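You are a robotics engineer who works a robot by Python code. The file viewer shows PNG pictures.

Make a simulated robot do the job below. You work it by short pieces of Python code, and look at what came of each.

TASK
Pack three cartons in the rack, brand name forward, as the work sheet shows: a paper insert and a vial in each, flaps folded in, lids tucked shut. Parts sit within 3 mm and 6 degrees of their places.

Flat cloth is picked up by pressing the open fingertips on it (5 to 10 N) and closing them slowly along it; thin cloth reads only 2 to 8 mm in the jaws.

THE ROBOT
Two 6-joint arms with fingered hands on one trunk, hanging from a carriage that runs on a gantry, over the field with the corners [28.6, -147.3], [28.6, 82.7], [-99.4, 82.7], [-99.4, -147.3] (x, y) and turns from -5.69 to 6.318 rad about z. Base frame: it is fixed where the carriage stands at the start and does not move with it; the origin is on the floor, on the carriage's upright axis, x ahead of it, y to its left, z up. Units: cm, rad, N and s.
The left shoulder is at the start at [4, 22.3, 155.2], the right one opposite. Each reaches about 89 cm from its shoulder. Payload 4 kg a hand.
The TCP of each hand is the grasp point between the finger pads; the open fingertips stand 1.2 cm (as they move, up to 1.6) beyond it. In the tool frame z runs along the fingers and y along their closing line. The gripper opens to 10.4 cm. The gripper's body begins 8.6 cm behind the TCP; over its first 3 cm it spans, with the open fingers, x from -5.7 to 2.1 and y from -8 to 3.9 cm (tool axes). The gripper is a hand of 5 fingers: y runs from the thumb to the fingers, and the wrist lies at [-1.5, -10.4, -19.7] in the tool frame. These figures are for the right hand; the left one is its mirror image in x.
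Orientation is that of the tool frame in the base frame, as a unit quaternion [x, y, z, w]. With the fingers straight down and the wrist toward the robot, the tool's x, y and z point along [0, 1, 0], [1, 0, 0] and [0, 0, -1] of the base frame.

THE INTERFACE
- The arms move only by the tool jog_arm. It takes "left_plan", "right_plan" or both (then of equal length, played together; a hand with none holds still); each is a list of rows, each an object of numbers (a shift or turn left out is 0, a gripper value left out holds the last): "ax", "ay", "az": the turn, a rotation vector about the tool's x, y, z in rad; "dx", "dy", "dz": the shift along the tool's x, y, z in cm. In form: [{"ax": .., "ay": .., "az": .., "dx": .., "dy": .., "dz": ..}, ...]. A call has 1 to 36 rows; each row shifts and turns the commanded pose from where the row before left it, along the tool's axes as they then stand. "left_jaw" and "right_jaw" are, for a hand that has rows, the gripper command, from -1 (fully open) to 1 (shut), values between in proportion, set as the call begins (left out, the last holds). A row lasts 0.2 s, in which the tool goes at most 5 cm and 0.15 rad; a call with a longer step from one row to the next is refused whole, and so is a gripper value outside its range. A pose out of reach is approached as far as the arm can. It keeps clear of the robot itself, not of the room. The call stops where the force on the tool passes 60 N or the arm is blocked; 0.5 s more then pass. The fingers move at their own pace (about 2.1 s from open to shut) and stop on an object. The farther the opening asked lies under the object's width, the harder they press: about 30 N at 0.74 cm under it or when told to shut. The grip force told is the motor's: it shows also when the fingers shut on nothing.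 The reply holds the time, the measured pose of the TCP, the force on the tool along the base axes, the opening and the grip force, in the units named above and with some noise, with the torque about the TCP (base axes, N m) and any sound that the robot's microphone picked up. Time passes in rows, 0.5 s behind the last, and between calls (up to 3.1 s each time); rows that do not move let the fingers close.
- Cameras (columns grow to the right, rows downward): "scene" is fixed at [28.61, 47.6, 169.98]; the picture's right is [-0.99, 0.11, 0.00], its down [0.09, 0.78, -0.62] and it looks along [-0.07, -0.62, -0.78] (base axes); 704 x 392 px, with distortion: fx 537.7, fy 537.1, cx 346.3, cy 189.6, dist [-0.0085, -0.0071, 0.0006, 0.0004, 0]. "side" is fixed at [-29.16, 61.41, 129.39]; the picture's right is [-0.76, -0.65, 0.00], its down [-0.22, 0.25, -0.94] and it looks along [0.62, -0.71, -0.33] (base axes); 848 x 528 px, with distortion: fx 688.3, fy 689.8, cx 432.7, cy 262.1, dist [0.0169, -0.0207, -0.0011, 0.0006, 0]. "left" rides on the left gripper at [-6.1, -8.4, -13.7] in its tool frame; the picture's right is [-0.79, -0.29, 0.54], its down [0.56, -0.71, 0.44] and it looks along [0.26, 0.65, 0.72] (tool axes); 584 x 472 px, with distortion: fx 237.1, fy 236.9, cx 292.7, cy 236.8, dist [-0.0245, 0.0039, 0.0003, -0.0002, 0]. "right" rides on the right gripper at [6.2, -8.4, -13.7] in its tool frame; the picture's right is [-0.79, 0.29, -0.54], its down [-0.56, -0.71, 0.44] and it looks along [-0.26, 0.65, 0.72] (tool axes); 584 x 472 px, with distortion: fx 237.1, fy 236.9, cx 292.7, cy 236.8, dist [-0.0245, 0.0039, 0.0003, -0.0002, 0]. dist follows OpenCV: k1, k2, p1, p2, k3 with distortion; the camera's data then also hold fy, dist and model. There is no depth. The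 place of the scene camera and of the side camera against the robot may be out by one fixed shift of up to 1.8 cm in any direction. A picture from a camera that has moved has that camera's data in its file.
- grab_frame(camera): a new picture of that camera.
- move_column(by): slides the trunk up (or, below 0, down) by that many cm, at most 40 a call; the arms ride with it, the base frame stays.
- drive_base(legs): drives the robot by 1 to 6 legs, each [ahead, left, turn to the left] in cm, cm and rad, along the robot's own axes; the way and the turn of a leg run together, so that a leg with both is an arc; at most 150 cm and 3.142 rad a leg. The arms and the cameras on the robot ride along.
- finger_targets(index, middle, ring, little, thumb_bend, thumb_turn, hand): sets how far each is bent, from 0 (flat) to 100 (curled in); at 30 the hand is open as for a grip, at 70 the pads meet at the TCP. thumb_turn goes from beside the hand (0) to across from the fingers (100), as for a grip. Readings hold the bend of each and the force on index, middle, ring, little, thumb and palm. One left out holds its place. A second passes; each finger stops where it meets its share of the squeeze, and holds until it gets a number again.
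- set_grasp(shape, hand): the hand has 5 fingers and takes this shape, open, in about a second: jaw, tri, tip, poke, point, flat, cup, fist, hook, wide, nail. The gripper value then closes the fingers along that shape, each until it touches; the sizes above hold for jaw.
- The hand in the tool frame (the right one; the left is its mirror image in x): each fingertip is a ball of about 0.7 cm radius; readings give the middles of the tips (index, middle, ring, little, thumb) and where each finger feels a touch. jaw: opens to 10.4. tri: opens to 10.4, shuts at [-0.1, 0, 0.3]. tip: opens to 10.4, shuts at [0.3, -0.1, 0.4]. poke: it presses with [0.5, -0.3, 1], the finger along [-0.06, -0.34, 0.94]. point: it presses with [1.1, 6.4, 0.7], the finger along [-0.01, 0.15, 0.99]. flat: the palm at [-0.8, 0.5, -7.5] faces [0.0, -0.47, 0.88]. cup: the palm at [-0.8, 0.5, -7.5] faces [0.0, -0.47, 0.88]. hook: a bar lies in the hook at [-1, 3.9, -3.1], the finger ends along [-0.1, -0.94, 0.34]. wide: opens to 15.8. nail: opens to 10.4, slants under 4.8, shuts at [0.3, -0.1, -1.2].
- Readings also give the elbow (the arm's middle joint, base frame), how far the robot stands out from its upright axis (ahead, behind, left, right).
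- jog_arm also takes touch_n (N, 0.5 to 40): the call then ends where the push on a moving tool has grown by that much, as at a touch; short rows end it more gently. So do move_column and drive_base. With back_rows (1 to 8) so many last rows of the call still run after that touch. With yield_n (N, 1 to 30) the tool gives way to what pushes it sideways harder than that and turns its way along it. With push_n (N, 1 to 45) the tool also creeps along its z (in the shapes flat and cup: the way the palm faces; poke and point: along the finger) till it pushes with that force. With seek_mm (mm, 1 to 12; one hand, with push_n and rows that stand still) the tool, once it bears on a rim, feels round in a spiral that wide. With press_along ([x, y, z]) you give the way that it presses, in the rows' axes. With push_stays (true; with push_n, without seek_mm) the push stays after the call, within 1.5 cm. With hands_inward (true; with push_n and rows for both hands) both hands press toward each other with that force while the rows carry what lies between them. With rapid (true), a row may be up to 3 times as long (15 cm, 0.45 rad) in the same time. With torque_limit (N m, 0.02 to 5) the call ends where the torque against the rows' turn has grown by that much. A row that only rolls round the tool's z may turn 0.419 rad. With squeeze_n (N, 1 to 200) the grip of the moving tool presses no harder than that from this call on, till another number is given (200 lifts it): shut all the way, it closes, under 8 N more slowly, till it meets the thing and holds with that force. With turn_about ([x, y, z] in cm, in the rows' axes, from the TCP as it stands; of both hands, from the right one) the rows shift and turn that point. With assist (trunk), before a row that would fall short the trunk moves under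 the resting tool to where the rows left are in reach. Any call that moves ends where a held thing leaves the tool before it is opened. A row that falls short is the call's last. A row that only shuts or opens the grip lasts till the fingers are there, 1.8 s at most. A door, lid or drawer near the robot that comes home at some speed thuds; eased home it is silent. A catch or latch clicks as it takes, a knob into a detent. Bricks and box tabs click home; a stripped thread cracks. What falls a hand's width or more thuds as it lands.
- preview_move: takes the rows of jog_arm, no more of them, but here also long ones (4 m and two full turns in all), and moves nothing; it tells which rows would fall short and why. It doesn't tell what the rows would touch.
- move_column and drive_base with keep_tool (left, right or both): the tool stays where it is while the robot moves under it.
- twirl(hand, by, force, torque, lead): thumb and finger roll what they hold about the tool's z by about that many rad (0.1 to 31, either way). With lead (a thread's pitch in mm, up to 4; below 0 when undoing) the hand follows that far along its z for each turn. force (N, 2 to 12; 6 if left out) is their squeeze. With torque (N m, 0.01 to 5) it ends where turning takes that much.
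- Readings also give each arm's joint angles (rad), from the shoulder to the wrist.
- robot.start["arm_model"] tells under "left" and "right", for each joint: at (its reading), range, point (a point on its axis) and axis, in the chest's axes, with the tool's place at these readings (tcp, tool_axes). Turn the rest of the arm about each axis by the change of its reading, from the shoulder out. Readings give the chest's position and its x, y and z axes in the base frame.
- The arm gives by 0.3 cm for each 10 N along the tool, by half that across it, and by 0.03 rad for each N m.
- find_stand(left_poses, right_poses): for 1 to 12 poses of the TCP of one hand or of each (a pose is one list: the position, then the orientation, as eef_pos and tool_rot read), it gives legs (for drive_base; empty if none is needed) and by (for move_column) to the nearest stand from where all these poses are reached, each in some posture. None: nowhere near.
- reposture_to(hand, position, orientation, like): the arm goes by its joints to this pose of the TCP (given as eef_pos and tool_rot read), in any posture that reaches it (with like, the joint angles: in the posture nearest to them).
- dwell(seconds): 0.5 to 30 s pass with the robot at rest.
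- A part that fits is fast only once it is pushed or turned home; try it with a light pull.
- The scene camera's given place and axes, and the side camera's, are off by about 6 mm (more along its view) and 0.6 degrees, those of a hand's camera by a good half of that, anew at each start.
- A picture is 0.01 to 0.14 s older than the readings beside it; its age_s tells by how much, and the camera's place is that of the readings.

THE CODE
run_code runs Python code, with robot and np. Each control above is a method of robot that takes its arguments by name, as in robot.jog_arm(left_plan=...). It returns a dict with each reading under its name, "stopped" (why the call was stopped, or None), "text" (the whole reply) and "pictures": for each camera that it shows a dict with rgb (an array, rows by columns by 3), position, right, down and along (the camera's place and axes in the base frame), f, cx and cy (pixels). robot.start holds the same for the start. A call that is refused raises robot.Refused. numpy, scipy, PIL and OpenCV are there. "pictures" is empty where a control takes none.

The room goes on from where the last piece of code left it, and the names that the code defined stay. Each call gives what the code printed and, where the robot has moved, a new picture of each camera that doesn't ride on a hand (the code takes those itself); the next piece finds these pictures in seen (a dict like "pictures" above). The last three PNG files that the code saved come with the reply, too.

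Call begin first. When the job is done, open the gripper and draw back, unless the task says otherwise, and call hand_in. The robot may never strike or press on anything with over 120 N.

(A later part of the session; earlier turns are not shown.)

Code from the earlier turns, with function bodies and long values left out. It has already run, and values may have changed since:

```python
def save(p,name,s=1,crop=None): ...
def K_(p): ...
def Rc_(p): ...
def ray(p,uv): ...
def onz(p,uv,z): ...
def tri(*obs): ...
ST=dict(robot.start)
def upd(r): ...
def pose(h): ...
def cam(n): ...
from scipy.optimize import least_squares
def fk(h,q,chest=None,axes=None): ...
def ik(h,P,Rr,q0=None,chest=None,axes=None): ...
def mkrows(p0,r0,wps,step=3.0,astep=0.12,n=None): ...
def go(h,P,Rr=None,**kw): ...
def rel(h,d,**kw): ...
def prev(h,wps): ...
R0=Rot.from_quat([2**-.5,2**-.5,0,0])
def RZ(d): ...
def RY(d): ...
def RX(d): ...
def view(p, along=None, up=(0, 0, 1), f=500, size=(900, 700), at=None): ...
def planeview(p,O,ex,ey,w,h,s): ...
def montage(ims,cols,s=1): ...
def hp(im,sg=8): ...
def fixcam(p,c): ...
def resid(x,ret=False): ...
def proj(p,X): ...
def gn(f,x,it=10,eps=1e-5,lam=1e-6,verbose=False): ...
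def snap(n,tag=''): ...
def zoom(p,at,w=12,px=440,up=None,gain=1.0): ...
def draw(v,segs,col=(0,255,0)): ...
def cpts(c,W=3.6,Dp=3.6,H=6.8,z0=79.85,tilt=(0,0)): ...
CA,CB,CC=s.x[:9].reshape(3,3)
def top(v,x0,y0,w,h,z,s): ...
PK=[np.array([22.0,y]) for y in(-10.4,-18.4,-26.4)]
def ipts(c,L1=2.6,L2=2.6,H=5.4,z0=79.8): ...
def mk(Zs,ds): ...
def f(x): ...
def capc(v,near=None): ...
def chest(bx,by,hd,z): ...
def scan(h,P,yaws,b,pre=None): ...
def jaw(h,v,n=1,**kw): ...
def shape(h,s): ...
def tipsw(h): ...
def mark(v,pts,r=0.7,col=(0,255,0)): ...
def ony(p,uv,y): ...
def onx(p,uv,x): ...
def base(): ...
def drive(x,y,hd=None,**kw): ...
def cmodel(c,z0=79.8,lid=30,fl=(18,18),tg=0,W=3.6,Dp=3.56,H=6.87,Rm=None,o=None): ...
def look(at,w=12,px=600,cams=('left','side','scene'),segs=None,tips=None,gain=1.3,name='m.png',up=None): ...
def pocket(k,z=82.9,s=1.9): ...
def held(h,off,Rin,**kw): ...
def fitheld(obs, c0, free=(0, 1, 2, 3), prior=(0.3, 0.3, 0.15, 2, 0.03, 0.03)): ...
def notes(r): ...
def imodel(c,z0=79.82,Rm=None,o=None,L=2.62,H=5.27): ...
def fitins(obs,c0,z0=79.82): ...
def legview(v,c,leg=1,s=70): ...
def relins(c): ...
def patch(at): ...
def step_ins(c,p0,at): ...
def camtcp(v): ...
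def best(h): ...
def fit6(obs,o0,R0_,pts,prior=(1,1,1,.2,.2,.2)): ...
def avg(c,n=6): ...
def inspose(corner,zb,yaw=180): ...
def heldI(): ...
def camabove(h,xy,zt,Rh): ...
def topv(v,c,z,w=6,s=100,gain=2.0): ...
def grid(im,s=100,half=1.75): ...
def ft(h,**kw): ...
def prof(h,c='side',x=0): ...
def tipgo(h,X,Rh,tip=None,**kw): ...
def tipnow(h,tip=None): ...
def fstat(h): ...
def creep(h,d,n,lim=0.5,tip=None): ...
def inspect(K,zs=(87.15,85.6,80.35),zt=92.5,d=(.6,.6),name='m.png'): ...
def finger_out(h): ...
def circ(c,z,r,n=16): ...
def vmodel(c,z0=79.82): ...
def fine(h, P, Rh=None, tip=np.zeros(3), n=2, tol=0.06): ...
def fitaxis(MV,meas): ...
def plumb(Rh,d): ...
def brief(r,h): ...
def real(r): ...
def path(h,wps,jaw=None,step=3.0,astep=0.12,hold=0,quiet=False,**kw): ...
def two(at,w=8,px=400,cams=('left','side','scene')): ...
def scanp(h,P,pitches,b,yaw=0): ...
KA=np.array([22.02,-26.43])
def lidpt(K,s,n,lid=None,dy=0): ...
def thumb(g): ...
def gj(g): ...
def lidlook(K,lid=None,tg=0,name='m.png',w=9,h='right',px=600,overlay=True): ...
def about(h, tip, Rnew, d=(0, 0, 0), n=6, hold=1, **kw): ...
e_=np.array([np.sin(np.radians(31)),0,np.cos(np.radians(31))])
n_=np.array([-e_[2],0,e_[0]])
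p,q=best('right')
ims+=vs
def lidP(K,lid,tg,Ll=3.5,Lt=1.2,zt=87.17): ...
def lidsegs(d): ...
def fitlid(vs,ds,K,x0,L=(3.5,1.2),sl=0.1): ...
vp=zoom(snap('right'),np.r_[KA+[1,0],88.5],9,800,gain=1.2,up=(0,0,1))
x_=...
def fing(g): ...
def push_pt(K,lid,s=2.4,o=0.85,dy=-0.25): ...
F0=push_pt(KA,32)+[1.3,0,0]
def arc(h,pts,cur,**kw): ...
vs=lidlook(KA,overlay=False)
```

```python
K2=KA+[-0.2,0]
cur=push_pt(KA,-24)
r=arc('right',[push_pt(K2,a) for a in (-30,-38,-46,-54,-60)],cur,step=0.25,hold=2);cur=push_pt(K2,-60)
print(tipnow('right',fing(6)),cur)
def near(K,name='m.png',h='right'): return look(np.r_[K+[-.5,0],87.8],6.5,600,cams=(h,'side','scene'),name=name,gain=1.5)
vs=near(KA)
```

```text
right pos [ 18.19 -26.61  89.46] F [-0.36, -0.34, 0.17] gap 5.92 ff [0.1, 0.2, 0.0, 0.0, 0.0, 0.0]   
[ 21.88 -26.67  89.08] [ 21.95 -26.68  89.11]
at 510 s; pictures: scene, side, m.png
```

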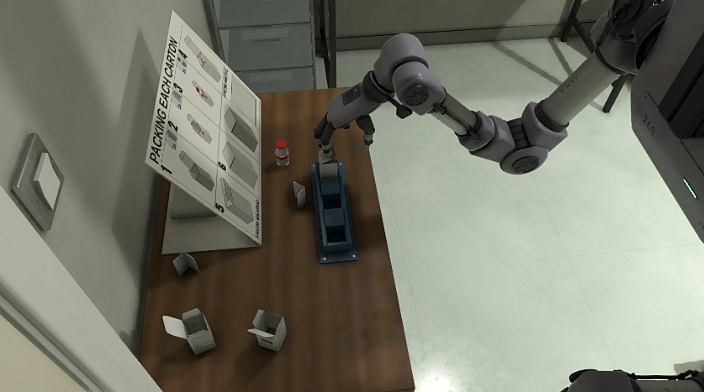

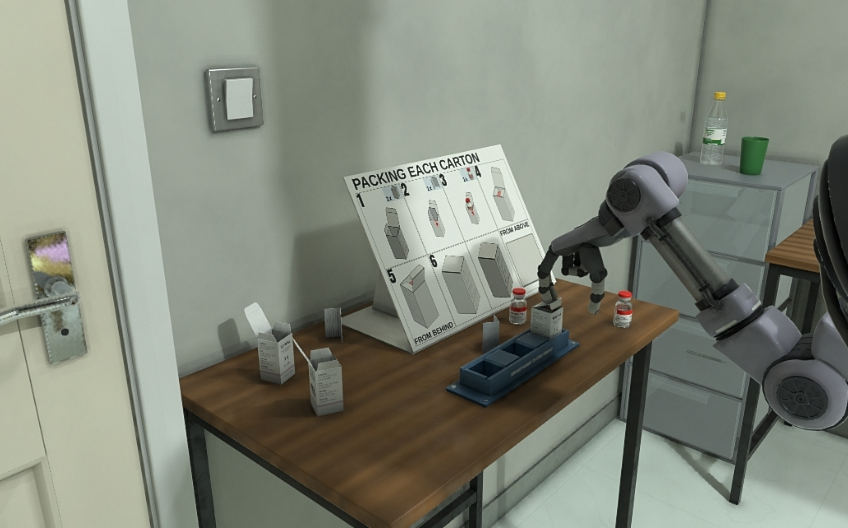

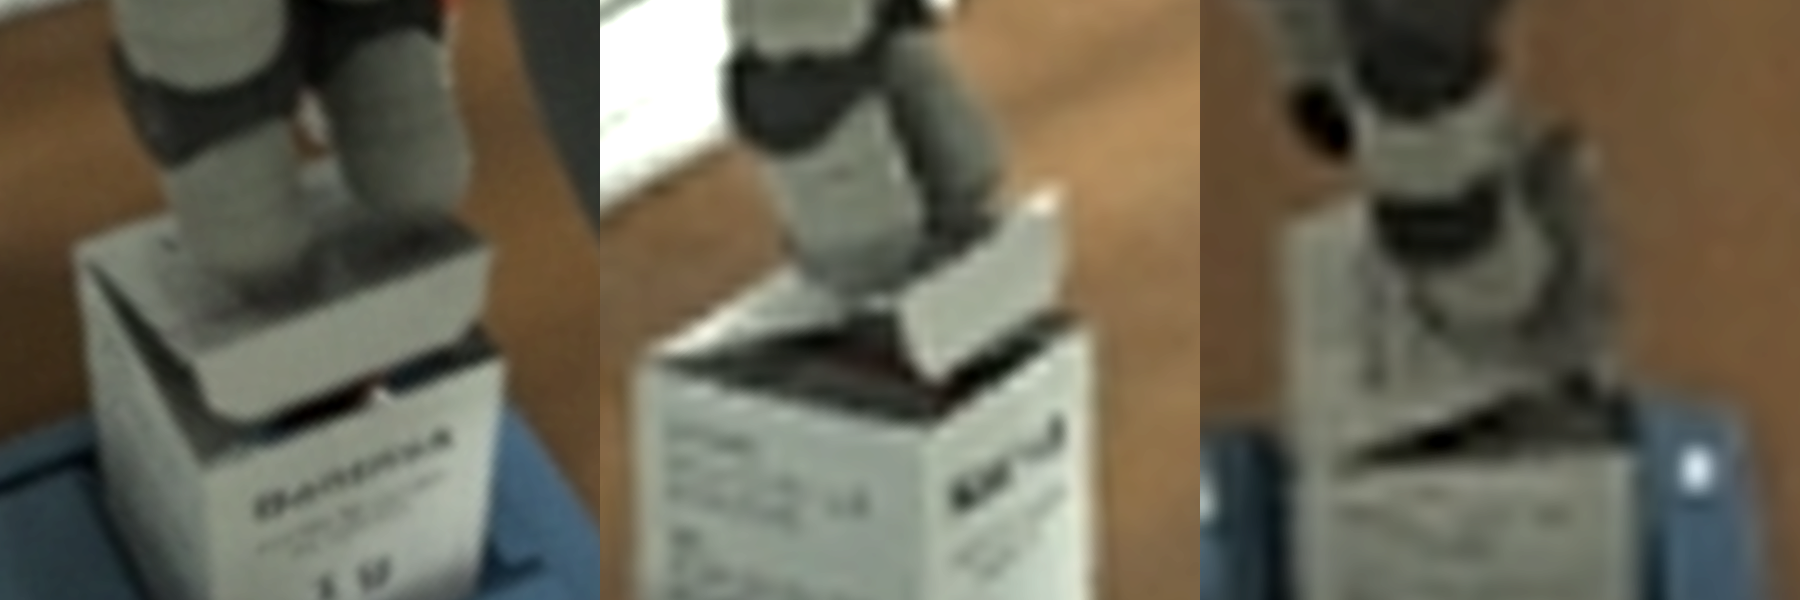

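```python
ims=[]
for a in (-64,-68,-72,-76):
    nx=push_pt(K2,a);r=arc('right',[nx],cur,step=0.1,hold=2);cur=nx
    ims+=two(np.r_[KA+[-.5,0],87.6],6,400,cams=('right','side'))
    if fstat('right')>1.2: break
save(montage(ims[0::2]+ims[1::2],len(ims)//2),'m.png')
```

```text
right pos [ 18.03 -26.73  89.5 ] F [-0.18, -0.31, -0.32] gap 5.92 ff [0.0, 0.0, 0.0, 0.0, 0.0, 0.1]   
right pos [ 17.82 -26.72  89.2 ] F [-0.39, 0.28, -0.39] gap 5.92 ff [0.0, 0.0, 0.1, 0.0, 0.0, 0.0]   
right pos [ 17.9  -26.54  89.22] F [0.16, 0.19, 0.01] gap 5.92 ff [0.0, 0.0, 0.0, 0.0, 0.0, 0.1]   
right pos [ 17.69 -26.58  89.08] F [0.14, -0.19, 0.36] gap 5.92 ff [0.1, 0.0, 0.1, 0.0, 0.1, 0.1]
at 514 s; pictures: scene, side, m.png
```

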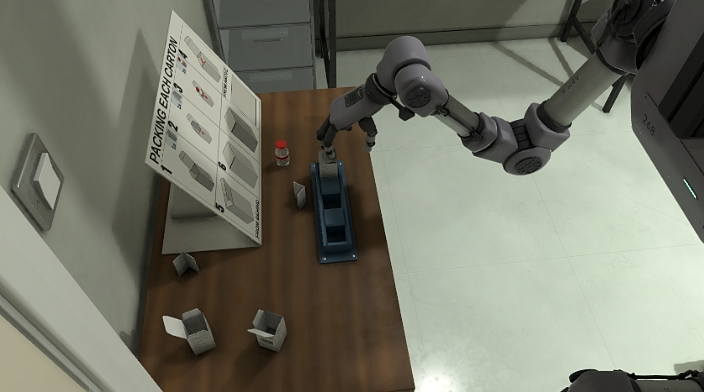

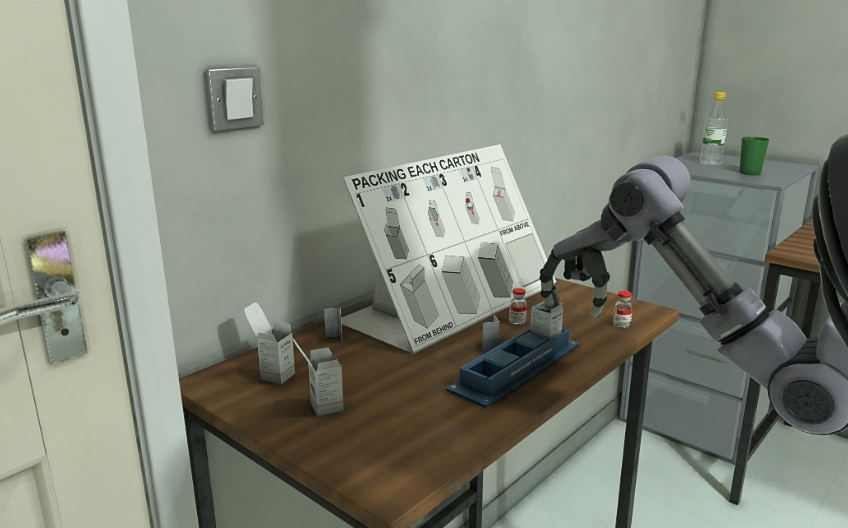

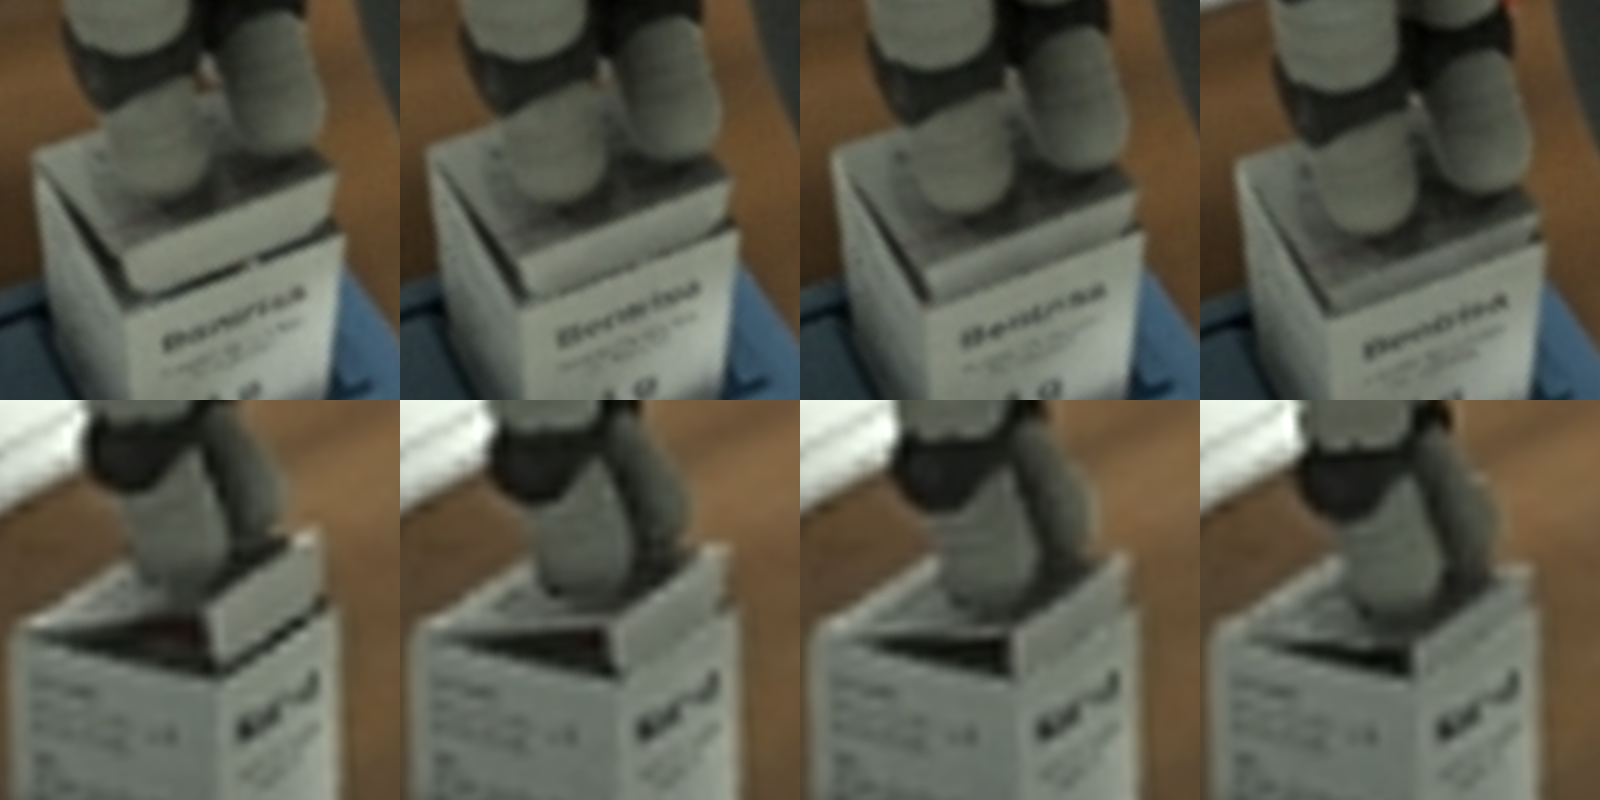

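```python
for i in range(12):
    r=rel('right',[-0.02,0.02,-0.11],step=0.12,hold=2)
    if sum(ST['right_finger forces'][:2])>3.5: break
print(tipnow('right',fing(6)))
ims=two(np.r_[KA+[-.5,0],87.3],6,500,cams=('right','side','scene'))
r=rel('right',[0,0,4],step=0.6,hold=4)
ims+=two(np.r_[KA+[-.5,0],87.3],6,500,cams=('right','side','scene'))
save(montage(ims,3),'m.png')
```

```text
right pos [ 17.74 -26.51  88.97] F [-0.14, 0.22, 0.22] gap 5.92 ff [0.0, 0.0, 0.0, 0.0, 0.0, 0.1]   
right pos [ 17.7  -26.65  88.84] F [0.51, 0.26, -0.07] gap 5.92 ff [0.1, 0.0, 0.1, 0.0, 0.0, 0.0]   
right pos [ 17.61 -26.62  88.58] F [0.49, 0.25, -0.18] gap 5.92 ff [0.0, 0.6, 0.0, 0.1, 0.0, 0.0]   [None, [-1.34, 3.68, 1.21], None, None, None]
   > heard: thud
right pos [ 17.6  -26.62  88.56] F [0.22, 0.03, 0.29] gap 6.14 ff [0.0, 0.0, 0.0, 0.1, 0.0, 0.1]   
right pos [ 17.66 -26.56  88.51] F [0.29, 0.12, 1.57] gap 6.14 ff [1.9, 0.0, 0.0, 0.1, 0.0, 0.1]   [[1.33, 3.88, 1.24], None, None, None, None]
right pos [ 17.67 -26.55  88.5 ] F [0.18, -0.05, 3.46] gap 6.09 ff [0.0, 3.5, 0.0, 0.1, 0.1, 0.0]   [None, [-0.9, 3.53, 1.23], None, None, None]
right pos [ 17.69 -26.54  88.48] F [0.08, -0.63, 5.88] gap 6.15 ff [1.8, 3.8, 0.0, 0.0, 0.0, 0.0]   [[1.29, 3.85, 1.23], [-0.92, 3.56, 1.19], None, None, None]
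[ 21.39 -26.62  88.11]
right pos [ 17.57 -26.46  92.34] F [-0.21, -0.09, 0.45] gap 6.14 ff [0.0, 0.0, 0.0, 0.0, 0.0, 0.0]
at 521 s; pictures: scene, side, m.png
```

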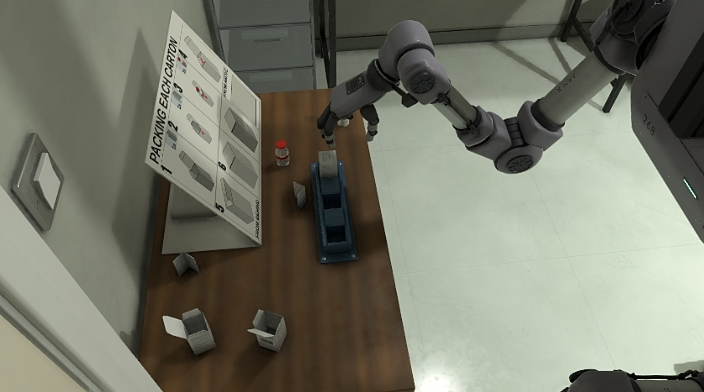

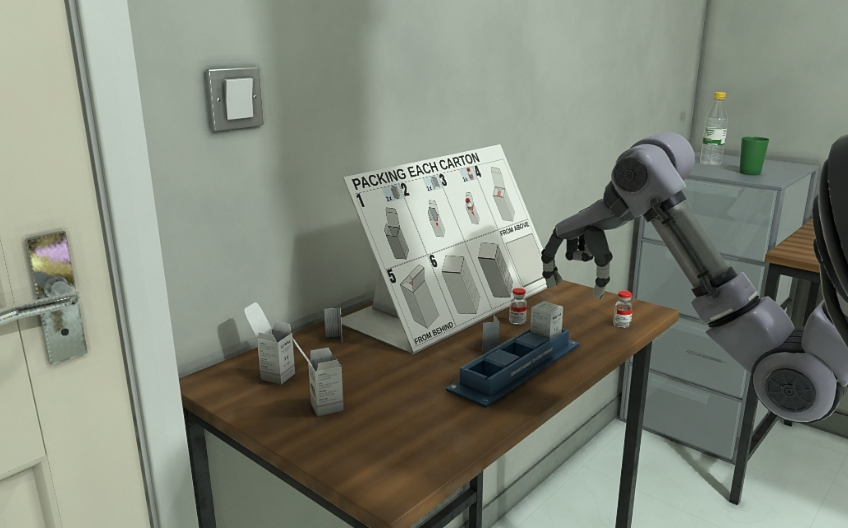

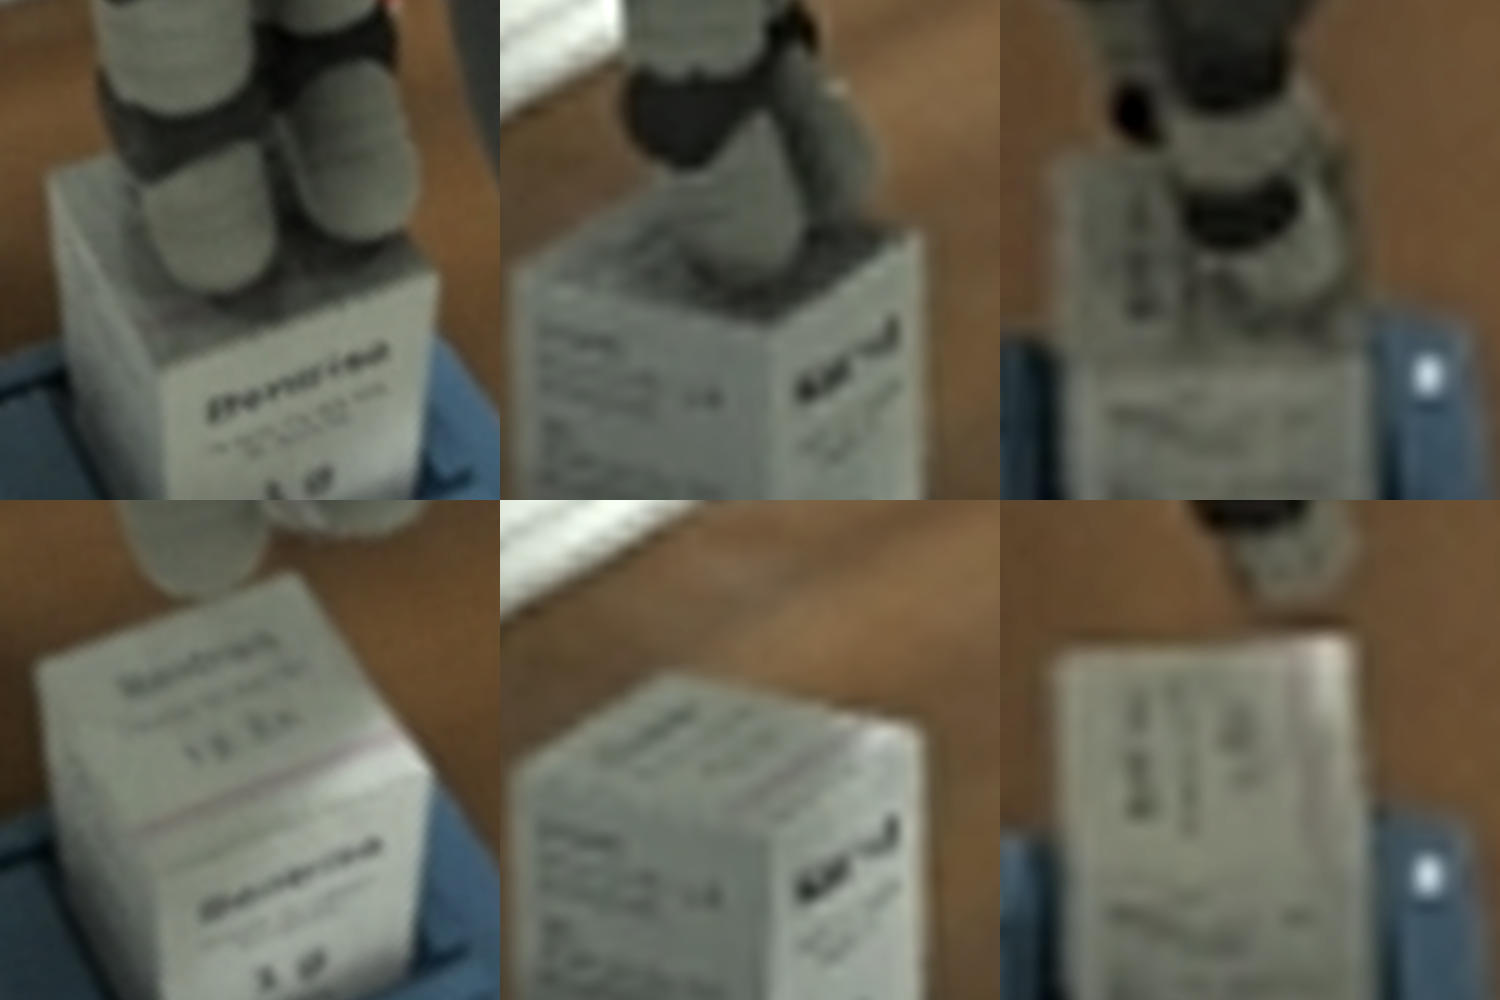

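```python
r=go('right',[12,-28,93],R0,step=2,quiet=True)
r=upd(robot.move_column(by=16));print(ST['chest position'],real(r),pose('left')[0],pose('right')[0])
r=go('right',[10,-30,102],R0,step=2,quiet=True)
r=go('left',[-2,30,98],R0,step=2,quiet=True)
RB=RZ(CB[2]-90)*R0;print(pose('left')[0],ST['left_elbow'])
for b in [(-8,36,0,138.2),(-10,38,-10,138.2)]:
    C,A=chest(*b);print(ik('right',np.r_[CB[:2],85.5],RB,[.1,.3,0,1.8,.2,-1.2,0],C,A))
for b in [(-20,19,0,138.2),(-16,24,-15,138.2)]:
    C,A=chest(*b);print(ik('right',np.r_[PK[1],86],RZ(-90)*R0,[.1,0,0,1.5,-.7,-1.5,1.7],C,A))
drive(-8,36,0)
jaw('right',-0.1,4)
r=path('right',[(np.r_[CB[:2],100],RB),(np.r_[CB[:2],93],RB)],step=1.5,hold=2);print(fine('right',np.r_[CB[:2],93]))
vs=look(np.r_[CB[:2],86],13,cams=('right','side','scene'),segs=cmodel(CB),tips='right')
```

```text
[-33.03, 2.2, 137.71] [] [-0.14 31.83 87.25] [ 11.97 -28.   108.94]
[-1.93 30.13 97.67] [-41.62, 27.17, 105.83]
(array([-0.14, -0.13,  0.  ,  1.79, -0.41, -1.07,  0.49]), 2.6467047317638445e-14)
(array([ 0.03, -0.24,  0.  ,  1.61, -0.43, -1.02,  0.32]), 1.9552196732409718e-14)
(array([ 0.08, -0.01,  0.  ,  1.52, -0.65, -1.59,  1.55]), 2.443685352013355e-14)
(array([ 0.16, -0.14,  0.  ,  1.4 , -0.77, -1.43,  1.38]), 9.228479600118335e-11)
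base [-8.15 36.32  0.4 ] None []
right pos [34.87  8.62 93.09] F [0.34, -0.05, -0.64] gap 5.8 ff [0.1, 0.0, 0.1, 0.1, 0.1, 0.1]   
[ 0.04 -0.18 -0.08]
at 534 s; pictures: scene, side, m.png
```

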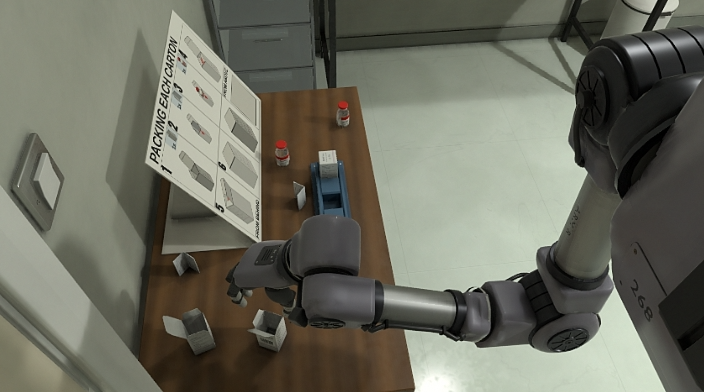

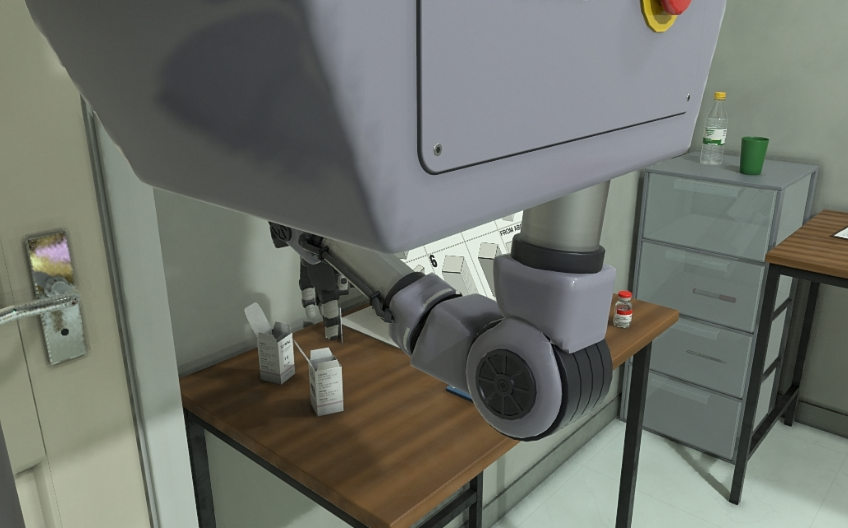

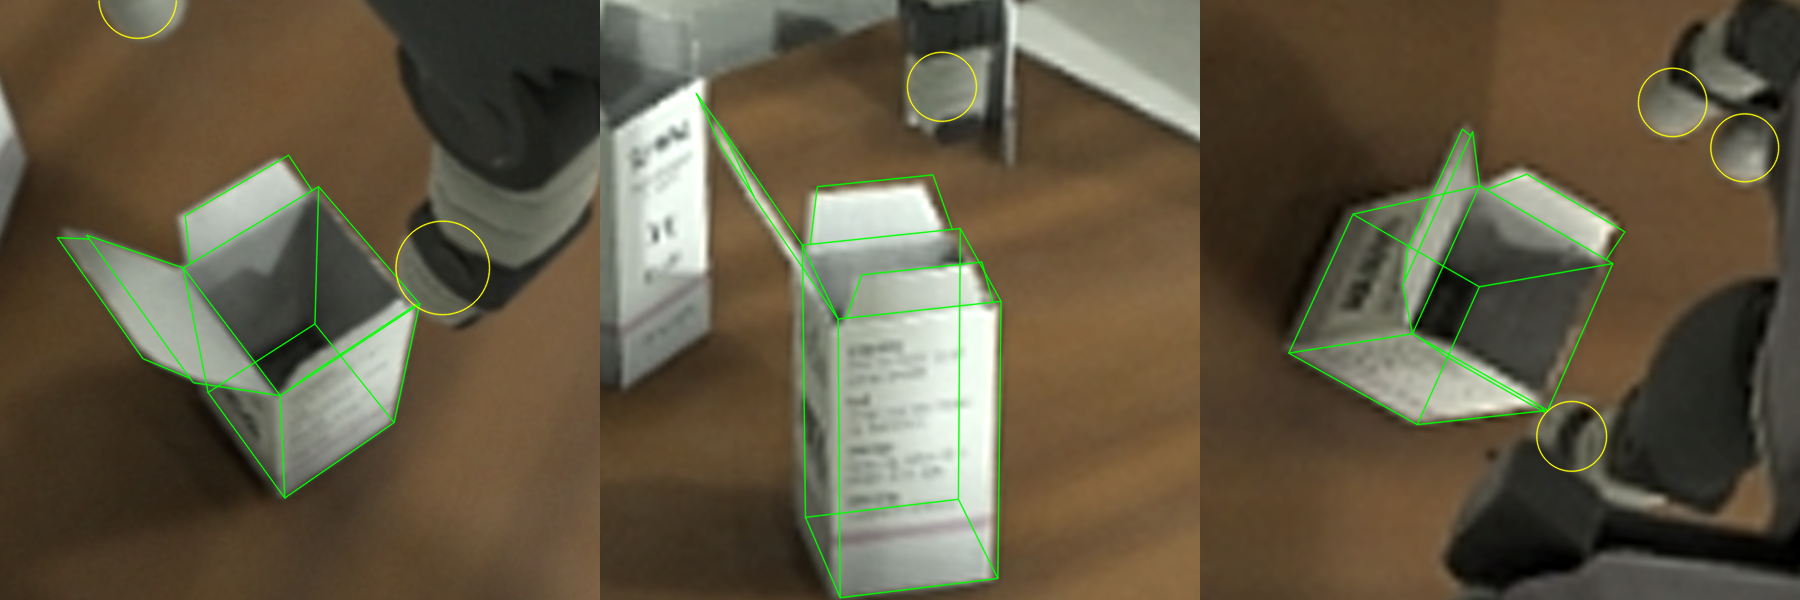

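```python
def pick_carton(h,C,Rh):
    r=go(h,np.r_[C[:2],89.5],Rh,step=1.0,hold=1,quiet=True);print(fine(h,np.r_[C[:2],89.5]))
    r=rel(h,[0,0,-3.95],step=0.6,hold=1,touch_n=4);print(fine(h,np.r_[C[:2],85.55]))
    jaw(h,0.16,3);print(ST[h+'_finger_gap'],ST[h+'_finger forces'])
    r=jaw(h,1,6,squeeze_n=4);brief(r,h);pg,qg=best(h)
    off=qg.inv().apply(np.r_[C[:2],79.8]-pg);Rin=qg.inv()*RZ(C[2]);print(off,Rin.as_euler('xyz',degrees=True))
    r=rel(h,[0,0,3],step=0.7,hold=2)
    return off,Rin
def held(h,off,Rin,**kw):
    p,q=best(h);return cmodel(None,Rm=q*Rin,o=p+q.apply(off),**kw)
offB,RinB=pick_carton('right',CB,RB)
vs=look(np.r_[CB[:2],87.5],13,cams=('right','side'),segs=held('right',offB,RinB))
```

```text
[0.11 0.15 0.09]
right pos [34.93  8.33 85.77] F [1.2, 0.9, 0.2] gap 5.8 ff [0.0, 0.0, 0.1, 0.1, 0.0, 0.1]   
[-0.    0.04 -0.17]
4.29 [0.0, 0.1, 0.1, 0.1, 0.0, 0.1]
right pos [34.92  8.46 85.56] F [-0.05, 0.08, -0.04] gap 3.21 ff [2.8, 1.4, 0.0, 0.1, 4.2, 0.0]   [[0.8, 1.65, 0.37], [-0.98, 1.65, 0.47], None, None, [-0.01, -1.77, 0.36]]
[-0.1   0.07  5.73] [179.87  -0.2    0.16]
right pos [35.07  8.49 88.42] F [0.08, -0.21, 0.02] gap 3.21 ff [2.9, 1.4, 0.0, 0.0, 4.0, 0.0]   [[0.69, 1.73, 0.43], [-0.93, 1.68, 0.35], None, None, [0.07, -1.86, 0.3]]
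at 544 s; pictures: scene, side, m.png
```

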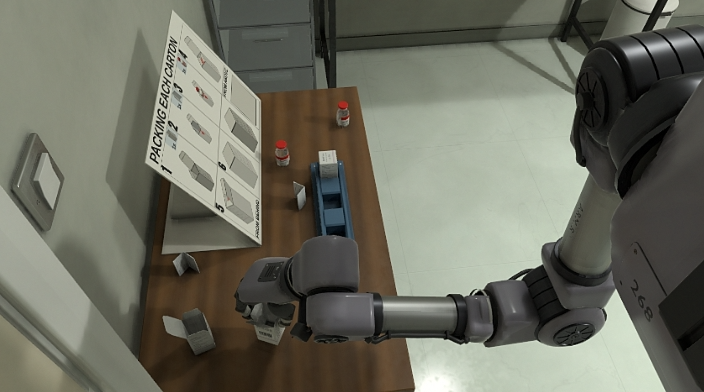

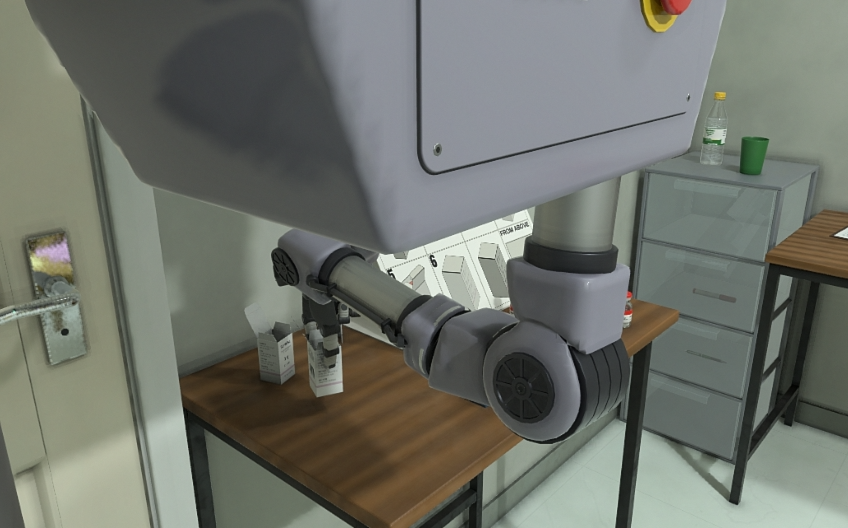

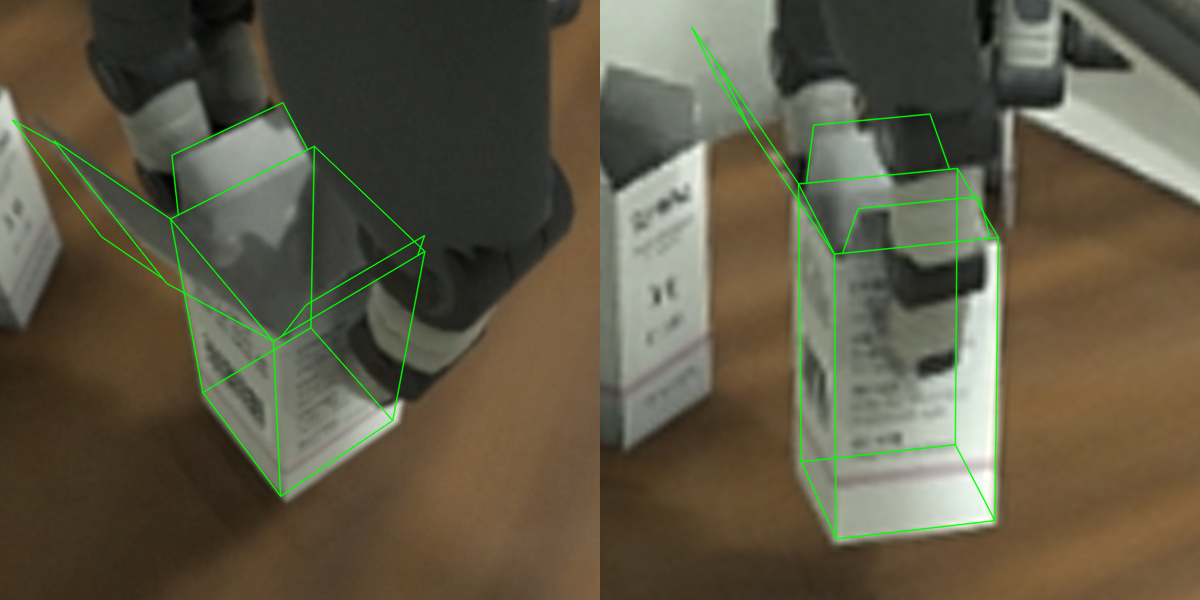

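```python
import inspect as _insp
names=['upd','pose','best','go','rel','path','fine','tipgo','tipnow','about','arc','creep','fstat','jaw','gj','shape','ft','finger_out','drive','base','chest','ik','scan','scanp','prev','snap','zoom','look','two','montage','save','draw','mark','proj','tri','onz','cmodel','imodel','vmodel','pocket','held','pick_carton','fitheld','fitins','fit6','mk','relins','patch','inspose','heldI','inspect','fitaxis','plumb','thumb','fing','lidpt','push_pt','lidlook','near','fitlid','real','brief']
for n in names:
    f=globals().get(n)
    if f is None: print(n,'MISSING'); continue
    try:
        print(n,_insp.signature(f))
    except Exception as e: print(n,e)
print(pose('right'),pose('left'),base(),chest())
print(PK,offB,RinB.as_rotvec(degrees=True))
```

```text
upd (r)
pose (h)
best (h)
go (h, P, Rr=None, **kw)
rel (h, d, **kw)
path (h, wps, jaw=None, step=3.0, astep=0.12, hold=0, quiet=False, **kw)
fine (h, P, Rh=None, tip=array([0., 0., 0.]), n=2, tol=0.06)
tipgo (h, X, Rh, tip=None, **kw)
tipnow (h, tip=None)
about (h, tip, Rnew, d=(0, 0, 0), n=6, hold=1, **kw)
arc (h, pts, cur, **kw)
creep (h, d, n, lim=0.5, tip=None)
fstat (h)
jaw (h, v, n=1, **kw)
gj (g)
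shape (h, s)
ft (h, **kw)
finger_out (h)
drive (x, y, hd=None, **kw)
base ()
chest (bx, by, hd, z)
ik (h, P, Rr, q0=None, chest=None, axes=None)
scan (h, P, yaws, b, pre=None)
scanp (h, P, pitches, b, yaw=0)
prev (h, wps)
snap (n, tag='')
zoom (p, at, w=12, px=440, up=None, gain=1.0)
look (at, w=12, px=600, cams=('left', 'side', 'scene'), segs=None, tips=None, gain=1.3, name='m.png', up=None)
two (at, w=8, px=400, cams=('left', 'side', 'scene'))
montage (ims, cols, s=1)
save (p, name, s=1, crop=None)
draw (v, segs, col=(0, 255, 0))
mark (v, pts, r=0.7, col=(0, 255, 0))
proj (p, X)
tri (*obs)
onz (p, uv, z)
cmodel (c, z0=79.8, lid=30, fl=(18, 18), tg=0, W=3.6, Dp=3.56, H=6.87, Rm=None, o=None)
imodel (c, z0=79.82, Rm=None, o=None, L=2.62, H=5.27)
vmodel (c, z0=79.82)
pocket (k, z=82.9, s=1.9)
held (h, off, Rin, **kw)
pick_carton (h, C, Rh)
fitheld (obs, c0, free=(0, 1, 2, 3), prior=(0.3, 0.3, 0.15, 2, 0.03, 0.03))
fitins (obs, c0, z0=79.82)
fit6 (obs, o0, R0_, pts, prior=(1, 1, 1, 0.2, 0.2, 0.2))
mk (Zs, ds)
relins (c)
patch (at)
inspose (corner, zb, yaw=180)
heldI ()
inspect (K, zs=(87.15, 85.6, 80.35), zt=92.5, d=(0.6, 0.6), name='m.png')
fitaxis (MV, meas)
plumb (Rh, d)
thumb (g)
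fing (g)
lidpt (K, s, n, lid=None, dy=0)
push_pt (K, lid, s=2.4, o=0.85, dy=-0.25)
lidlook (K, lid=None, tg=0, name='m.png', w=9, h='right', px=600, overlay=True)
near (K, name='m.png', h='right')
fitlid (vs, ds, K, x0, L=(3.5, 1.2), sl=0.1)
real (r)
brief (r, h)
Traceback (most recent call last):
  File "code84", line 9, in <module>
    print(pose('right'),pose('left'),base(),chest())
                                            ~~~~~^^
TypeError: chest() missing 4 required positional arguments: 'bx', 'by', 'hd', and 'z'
at 544 s; pictures: none, as the robot has not moved
```

```python
print(pose('right'),pose('left'),base())
print(PK,offB,RinB.as_rotvec(degrees=True))
```

```text
(array([35.07,  8.49, 88.42]), Rotation.from_matrix(array([[ 0.43,  0.9 , -0.  ],
                            [ 0.9 , -0.43,  0.  ],
                            [ 0.  , -0.  , -1.  ]]))) (array([22.71, 64.73, 97.76]), Rotation.from_matrix(array([[-0.01,  1.  ,  0.  ],
                            [ 1.  ,  0.01,  0.  ],
                            [ 0.  ,  0.  , -1.  ]]))) (-8.05, 36.52, np.float64(0.4010639059667059))
[array([ 22. , -10.4]), array([ 22. , -18.4]), array([ 22. , -26.4])] [-0.1   0.07  5.73] [179.87   0.25   0.31]
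at 544 s; pictures: none, as the robot has not moved
```

```python
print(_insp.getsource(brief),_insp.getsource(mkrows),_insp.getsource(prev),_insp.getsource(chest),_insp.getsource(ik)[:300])
print({k:v for k,v in ST.items() if 'right' in k and 'tips' not in k})
r=rel('right',[0,0,11],step=1.5,hold=1)
p,q=best('right');print(p,q.as_quat())
look(p+[0,0,-2],14,600,cams=('right','side','scene'),segs=held('right',offB,RinB))
```

```text
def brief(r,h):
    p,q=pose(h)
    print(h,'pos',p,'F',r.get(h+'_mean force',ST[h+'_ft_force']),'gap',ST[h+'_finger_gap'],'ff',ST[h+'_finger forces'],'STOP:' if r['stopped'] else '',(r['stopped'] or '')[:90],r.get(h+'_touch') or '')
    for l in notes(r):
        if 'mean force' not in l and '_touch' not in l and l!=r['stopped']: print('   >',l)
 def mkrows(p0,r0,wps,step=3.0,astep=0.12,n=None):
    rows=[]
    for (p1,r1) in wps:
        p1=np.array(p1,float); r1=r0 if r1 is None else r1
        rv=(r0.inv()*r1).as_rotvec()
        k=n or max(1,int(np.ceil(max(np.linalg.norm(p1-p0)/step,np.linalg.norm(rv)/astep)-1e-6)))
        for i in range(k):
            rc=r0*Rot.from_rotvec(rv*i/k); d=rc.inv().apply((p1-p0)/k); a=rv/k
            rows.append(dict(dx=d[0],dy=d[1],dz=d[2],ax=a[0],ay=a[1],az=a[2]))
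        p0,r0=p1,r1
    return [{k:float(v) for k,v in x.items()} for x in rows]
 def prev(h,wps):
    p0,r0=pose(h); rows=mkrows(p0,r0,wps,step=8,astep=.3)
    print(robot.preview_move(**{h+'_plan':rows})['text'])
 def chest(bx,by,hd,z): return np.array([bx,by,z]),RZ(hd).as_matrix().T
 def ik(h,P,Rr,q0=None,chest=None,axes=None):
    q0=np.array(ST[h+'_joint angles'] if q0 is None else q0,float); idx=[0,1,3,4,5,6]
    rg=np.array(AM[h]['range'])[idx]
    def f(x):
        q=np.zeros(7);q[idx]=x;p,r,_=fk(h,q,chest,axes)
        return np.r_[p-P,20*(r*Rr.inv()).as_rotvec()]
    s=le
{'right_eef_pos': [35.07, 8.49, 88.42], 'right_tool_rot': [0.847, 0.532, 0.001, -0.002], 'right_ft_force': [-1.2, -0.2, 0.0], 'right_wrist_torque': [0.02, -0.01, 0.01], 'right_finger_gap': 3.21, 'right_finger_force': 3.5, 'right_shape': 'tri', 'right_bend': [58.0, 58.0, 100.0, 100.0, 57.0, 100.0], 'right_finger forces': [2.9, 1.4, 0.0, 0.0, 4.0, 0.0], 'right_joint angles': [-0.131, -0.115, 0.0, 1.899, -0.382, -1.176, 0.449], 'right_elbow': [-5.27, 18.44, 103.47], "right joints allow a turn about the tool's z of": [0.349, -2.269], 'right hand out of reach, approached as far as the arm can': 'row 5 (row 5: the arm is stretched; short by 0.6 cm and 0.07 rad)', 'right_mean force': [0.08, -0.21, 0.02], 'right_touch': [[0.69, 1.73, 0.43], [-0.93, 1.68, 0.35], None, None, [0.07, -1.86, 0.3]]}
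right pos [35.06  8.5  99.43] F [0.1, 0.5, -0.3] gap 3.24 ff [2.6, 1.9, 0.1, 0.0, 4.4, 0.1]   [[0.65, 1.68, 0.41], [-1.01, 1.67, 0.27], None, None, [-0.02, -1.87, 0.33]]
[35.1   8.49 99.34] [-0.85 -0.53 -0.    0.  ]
at 546 s; pictures: scene, side, m.png
```

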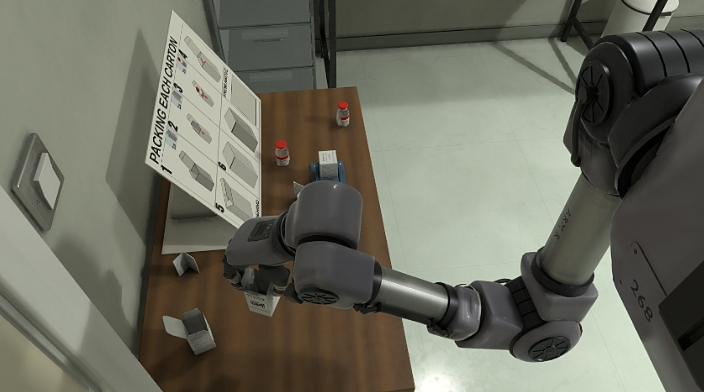

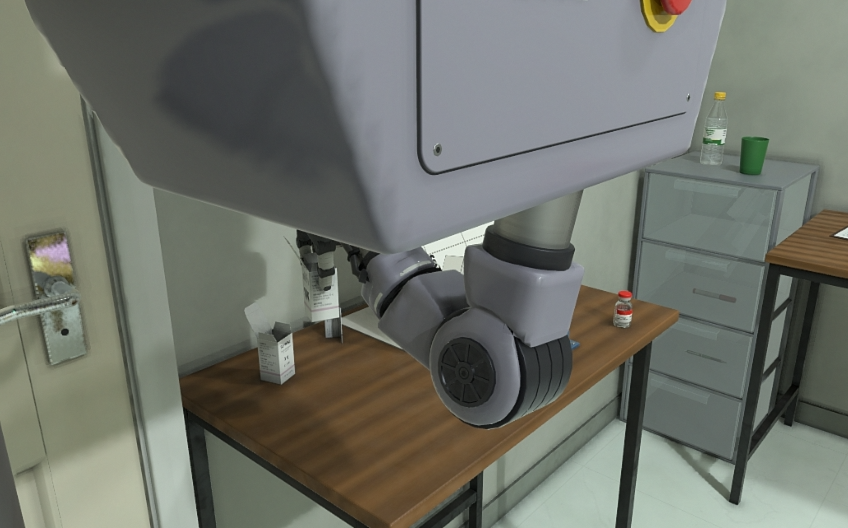

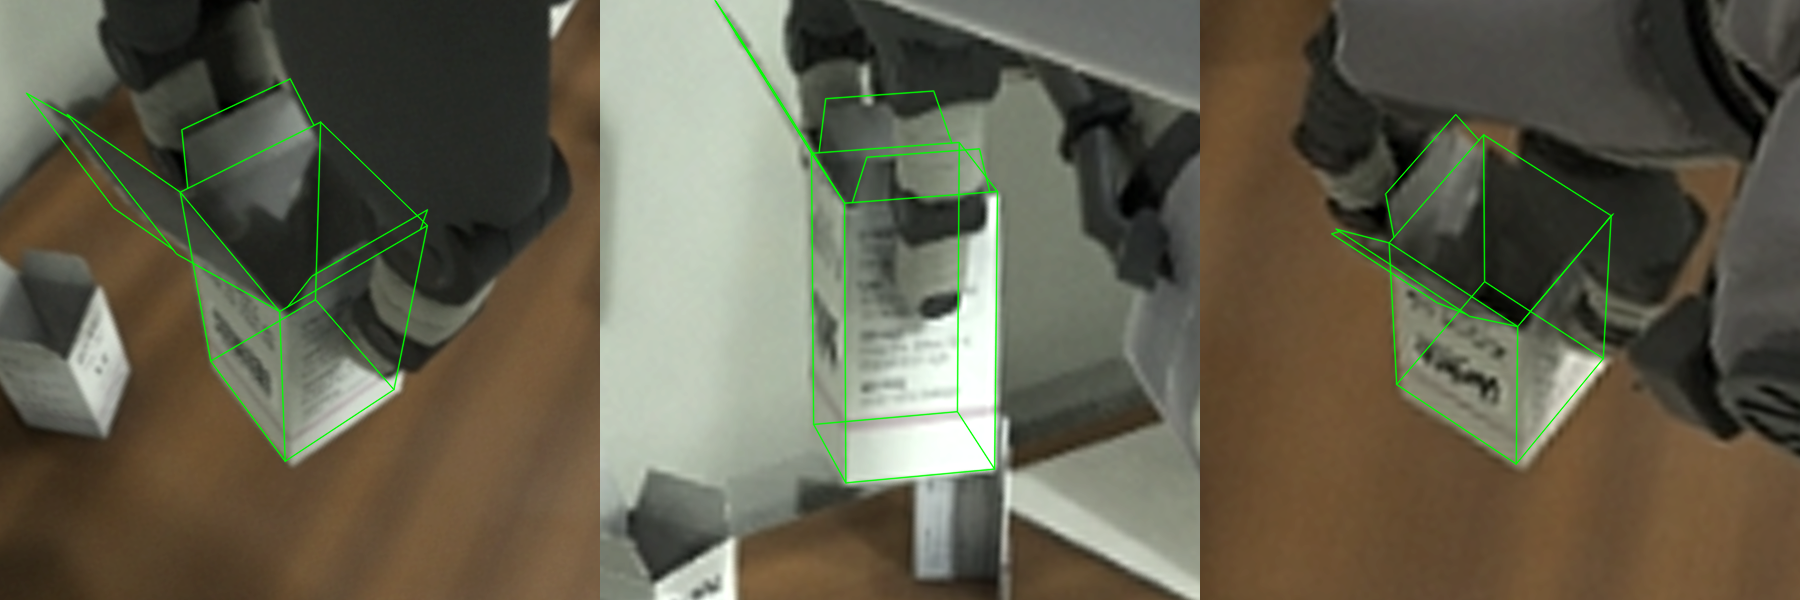

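```python
K=PK[1]
r=drive(-20,19.5,0)
print(pose('right')[0],pose('left')[0],ST['chest_pos'] if 'chest_pos' in ST else [k for k in ST if 'chest' in k])
Rh=RinB.inv()
PT=np.r_[K,80.27]-Rh.apply(offB);print(PT)
prev('right',[(np.r_[PT[:2],99.4],None),(np.r_[PT[:2],99.4],Rh),(np.r_[PT[:2],91],Rh),(PT,Rh)])
```

```text
base [-20.39  19.16  -0.2 ] None ['right_touch: [[0.63, 1.65, 0.38], [-1.01, 1.71, 0.31], -, -, [-0.01, -1.91, 0.32]]']
[22.27 -9.17 99.35] [10.68 47.19 97.73] ['chest position', 'chest axes']
[ 22.08 -18.34  86.  ]
every row is in reach
right fingertips at the last pose, as now bent (base frame): [[22.9, -20.6, 85.6], [21.2, -20.7, 85.7], [19.4, -17.8, 92.2], [17.9, -17.6, 92.8], [22.2, -15.9, 85.7]]
at 548 s; pictures: scene, side
```

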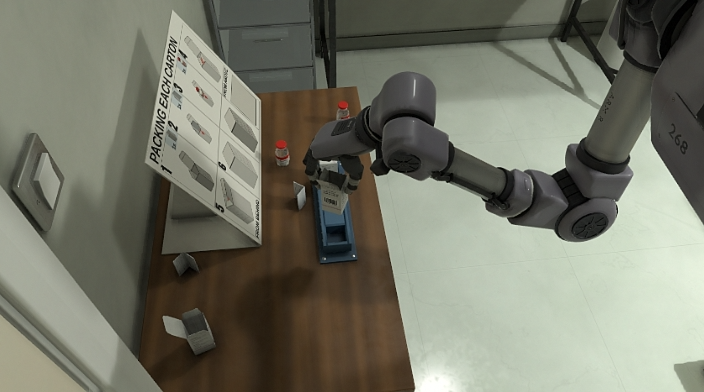

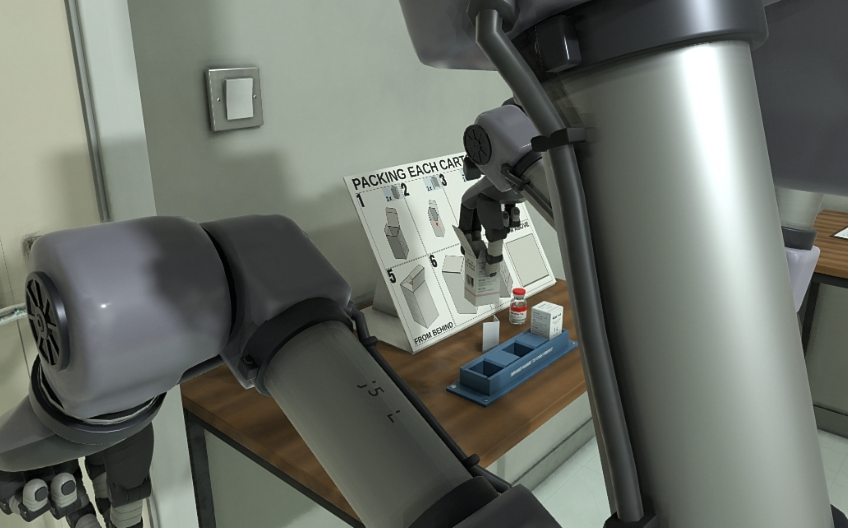

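```python
r=path('right',[(np.r_[PT[:2],99.4],None),(np.r_[PT[:2],99.4],Rh),(np.r_[PT[:2],92],Rh)],step=1.5,astep=0.1,hold=2)
print(fine('right',np.r_[PT[:2],92]))
vs=look(np.r_[K,86],14,600,cams=('right','side','scene','left'),segs=None)
```

```text
right pos [ 22.2  -18.32  92.04] F [0.75, 0.19, -0.58] gap 3.14 ff [2.3, 1.7, 0.0, 0.1, 3.9, 0.0]   [[0.74, 1.63, 0.42], [-0.94, 1.69, 0.34], None, None, [-0.03, -1.9, 0.22]]
[-0.13 -0.05  0.07]
at 554 s; pictures: scene, side, m.png
```

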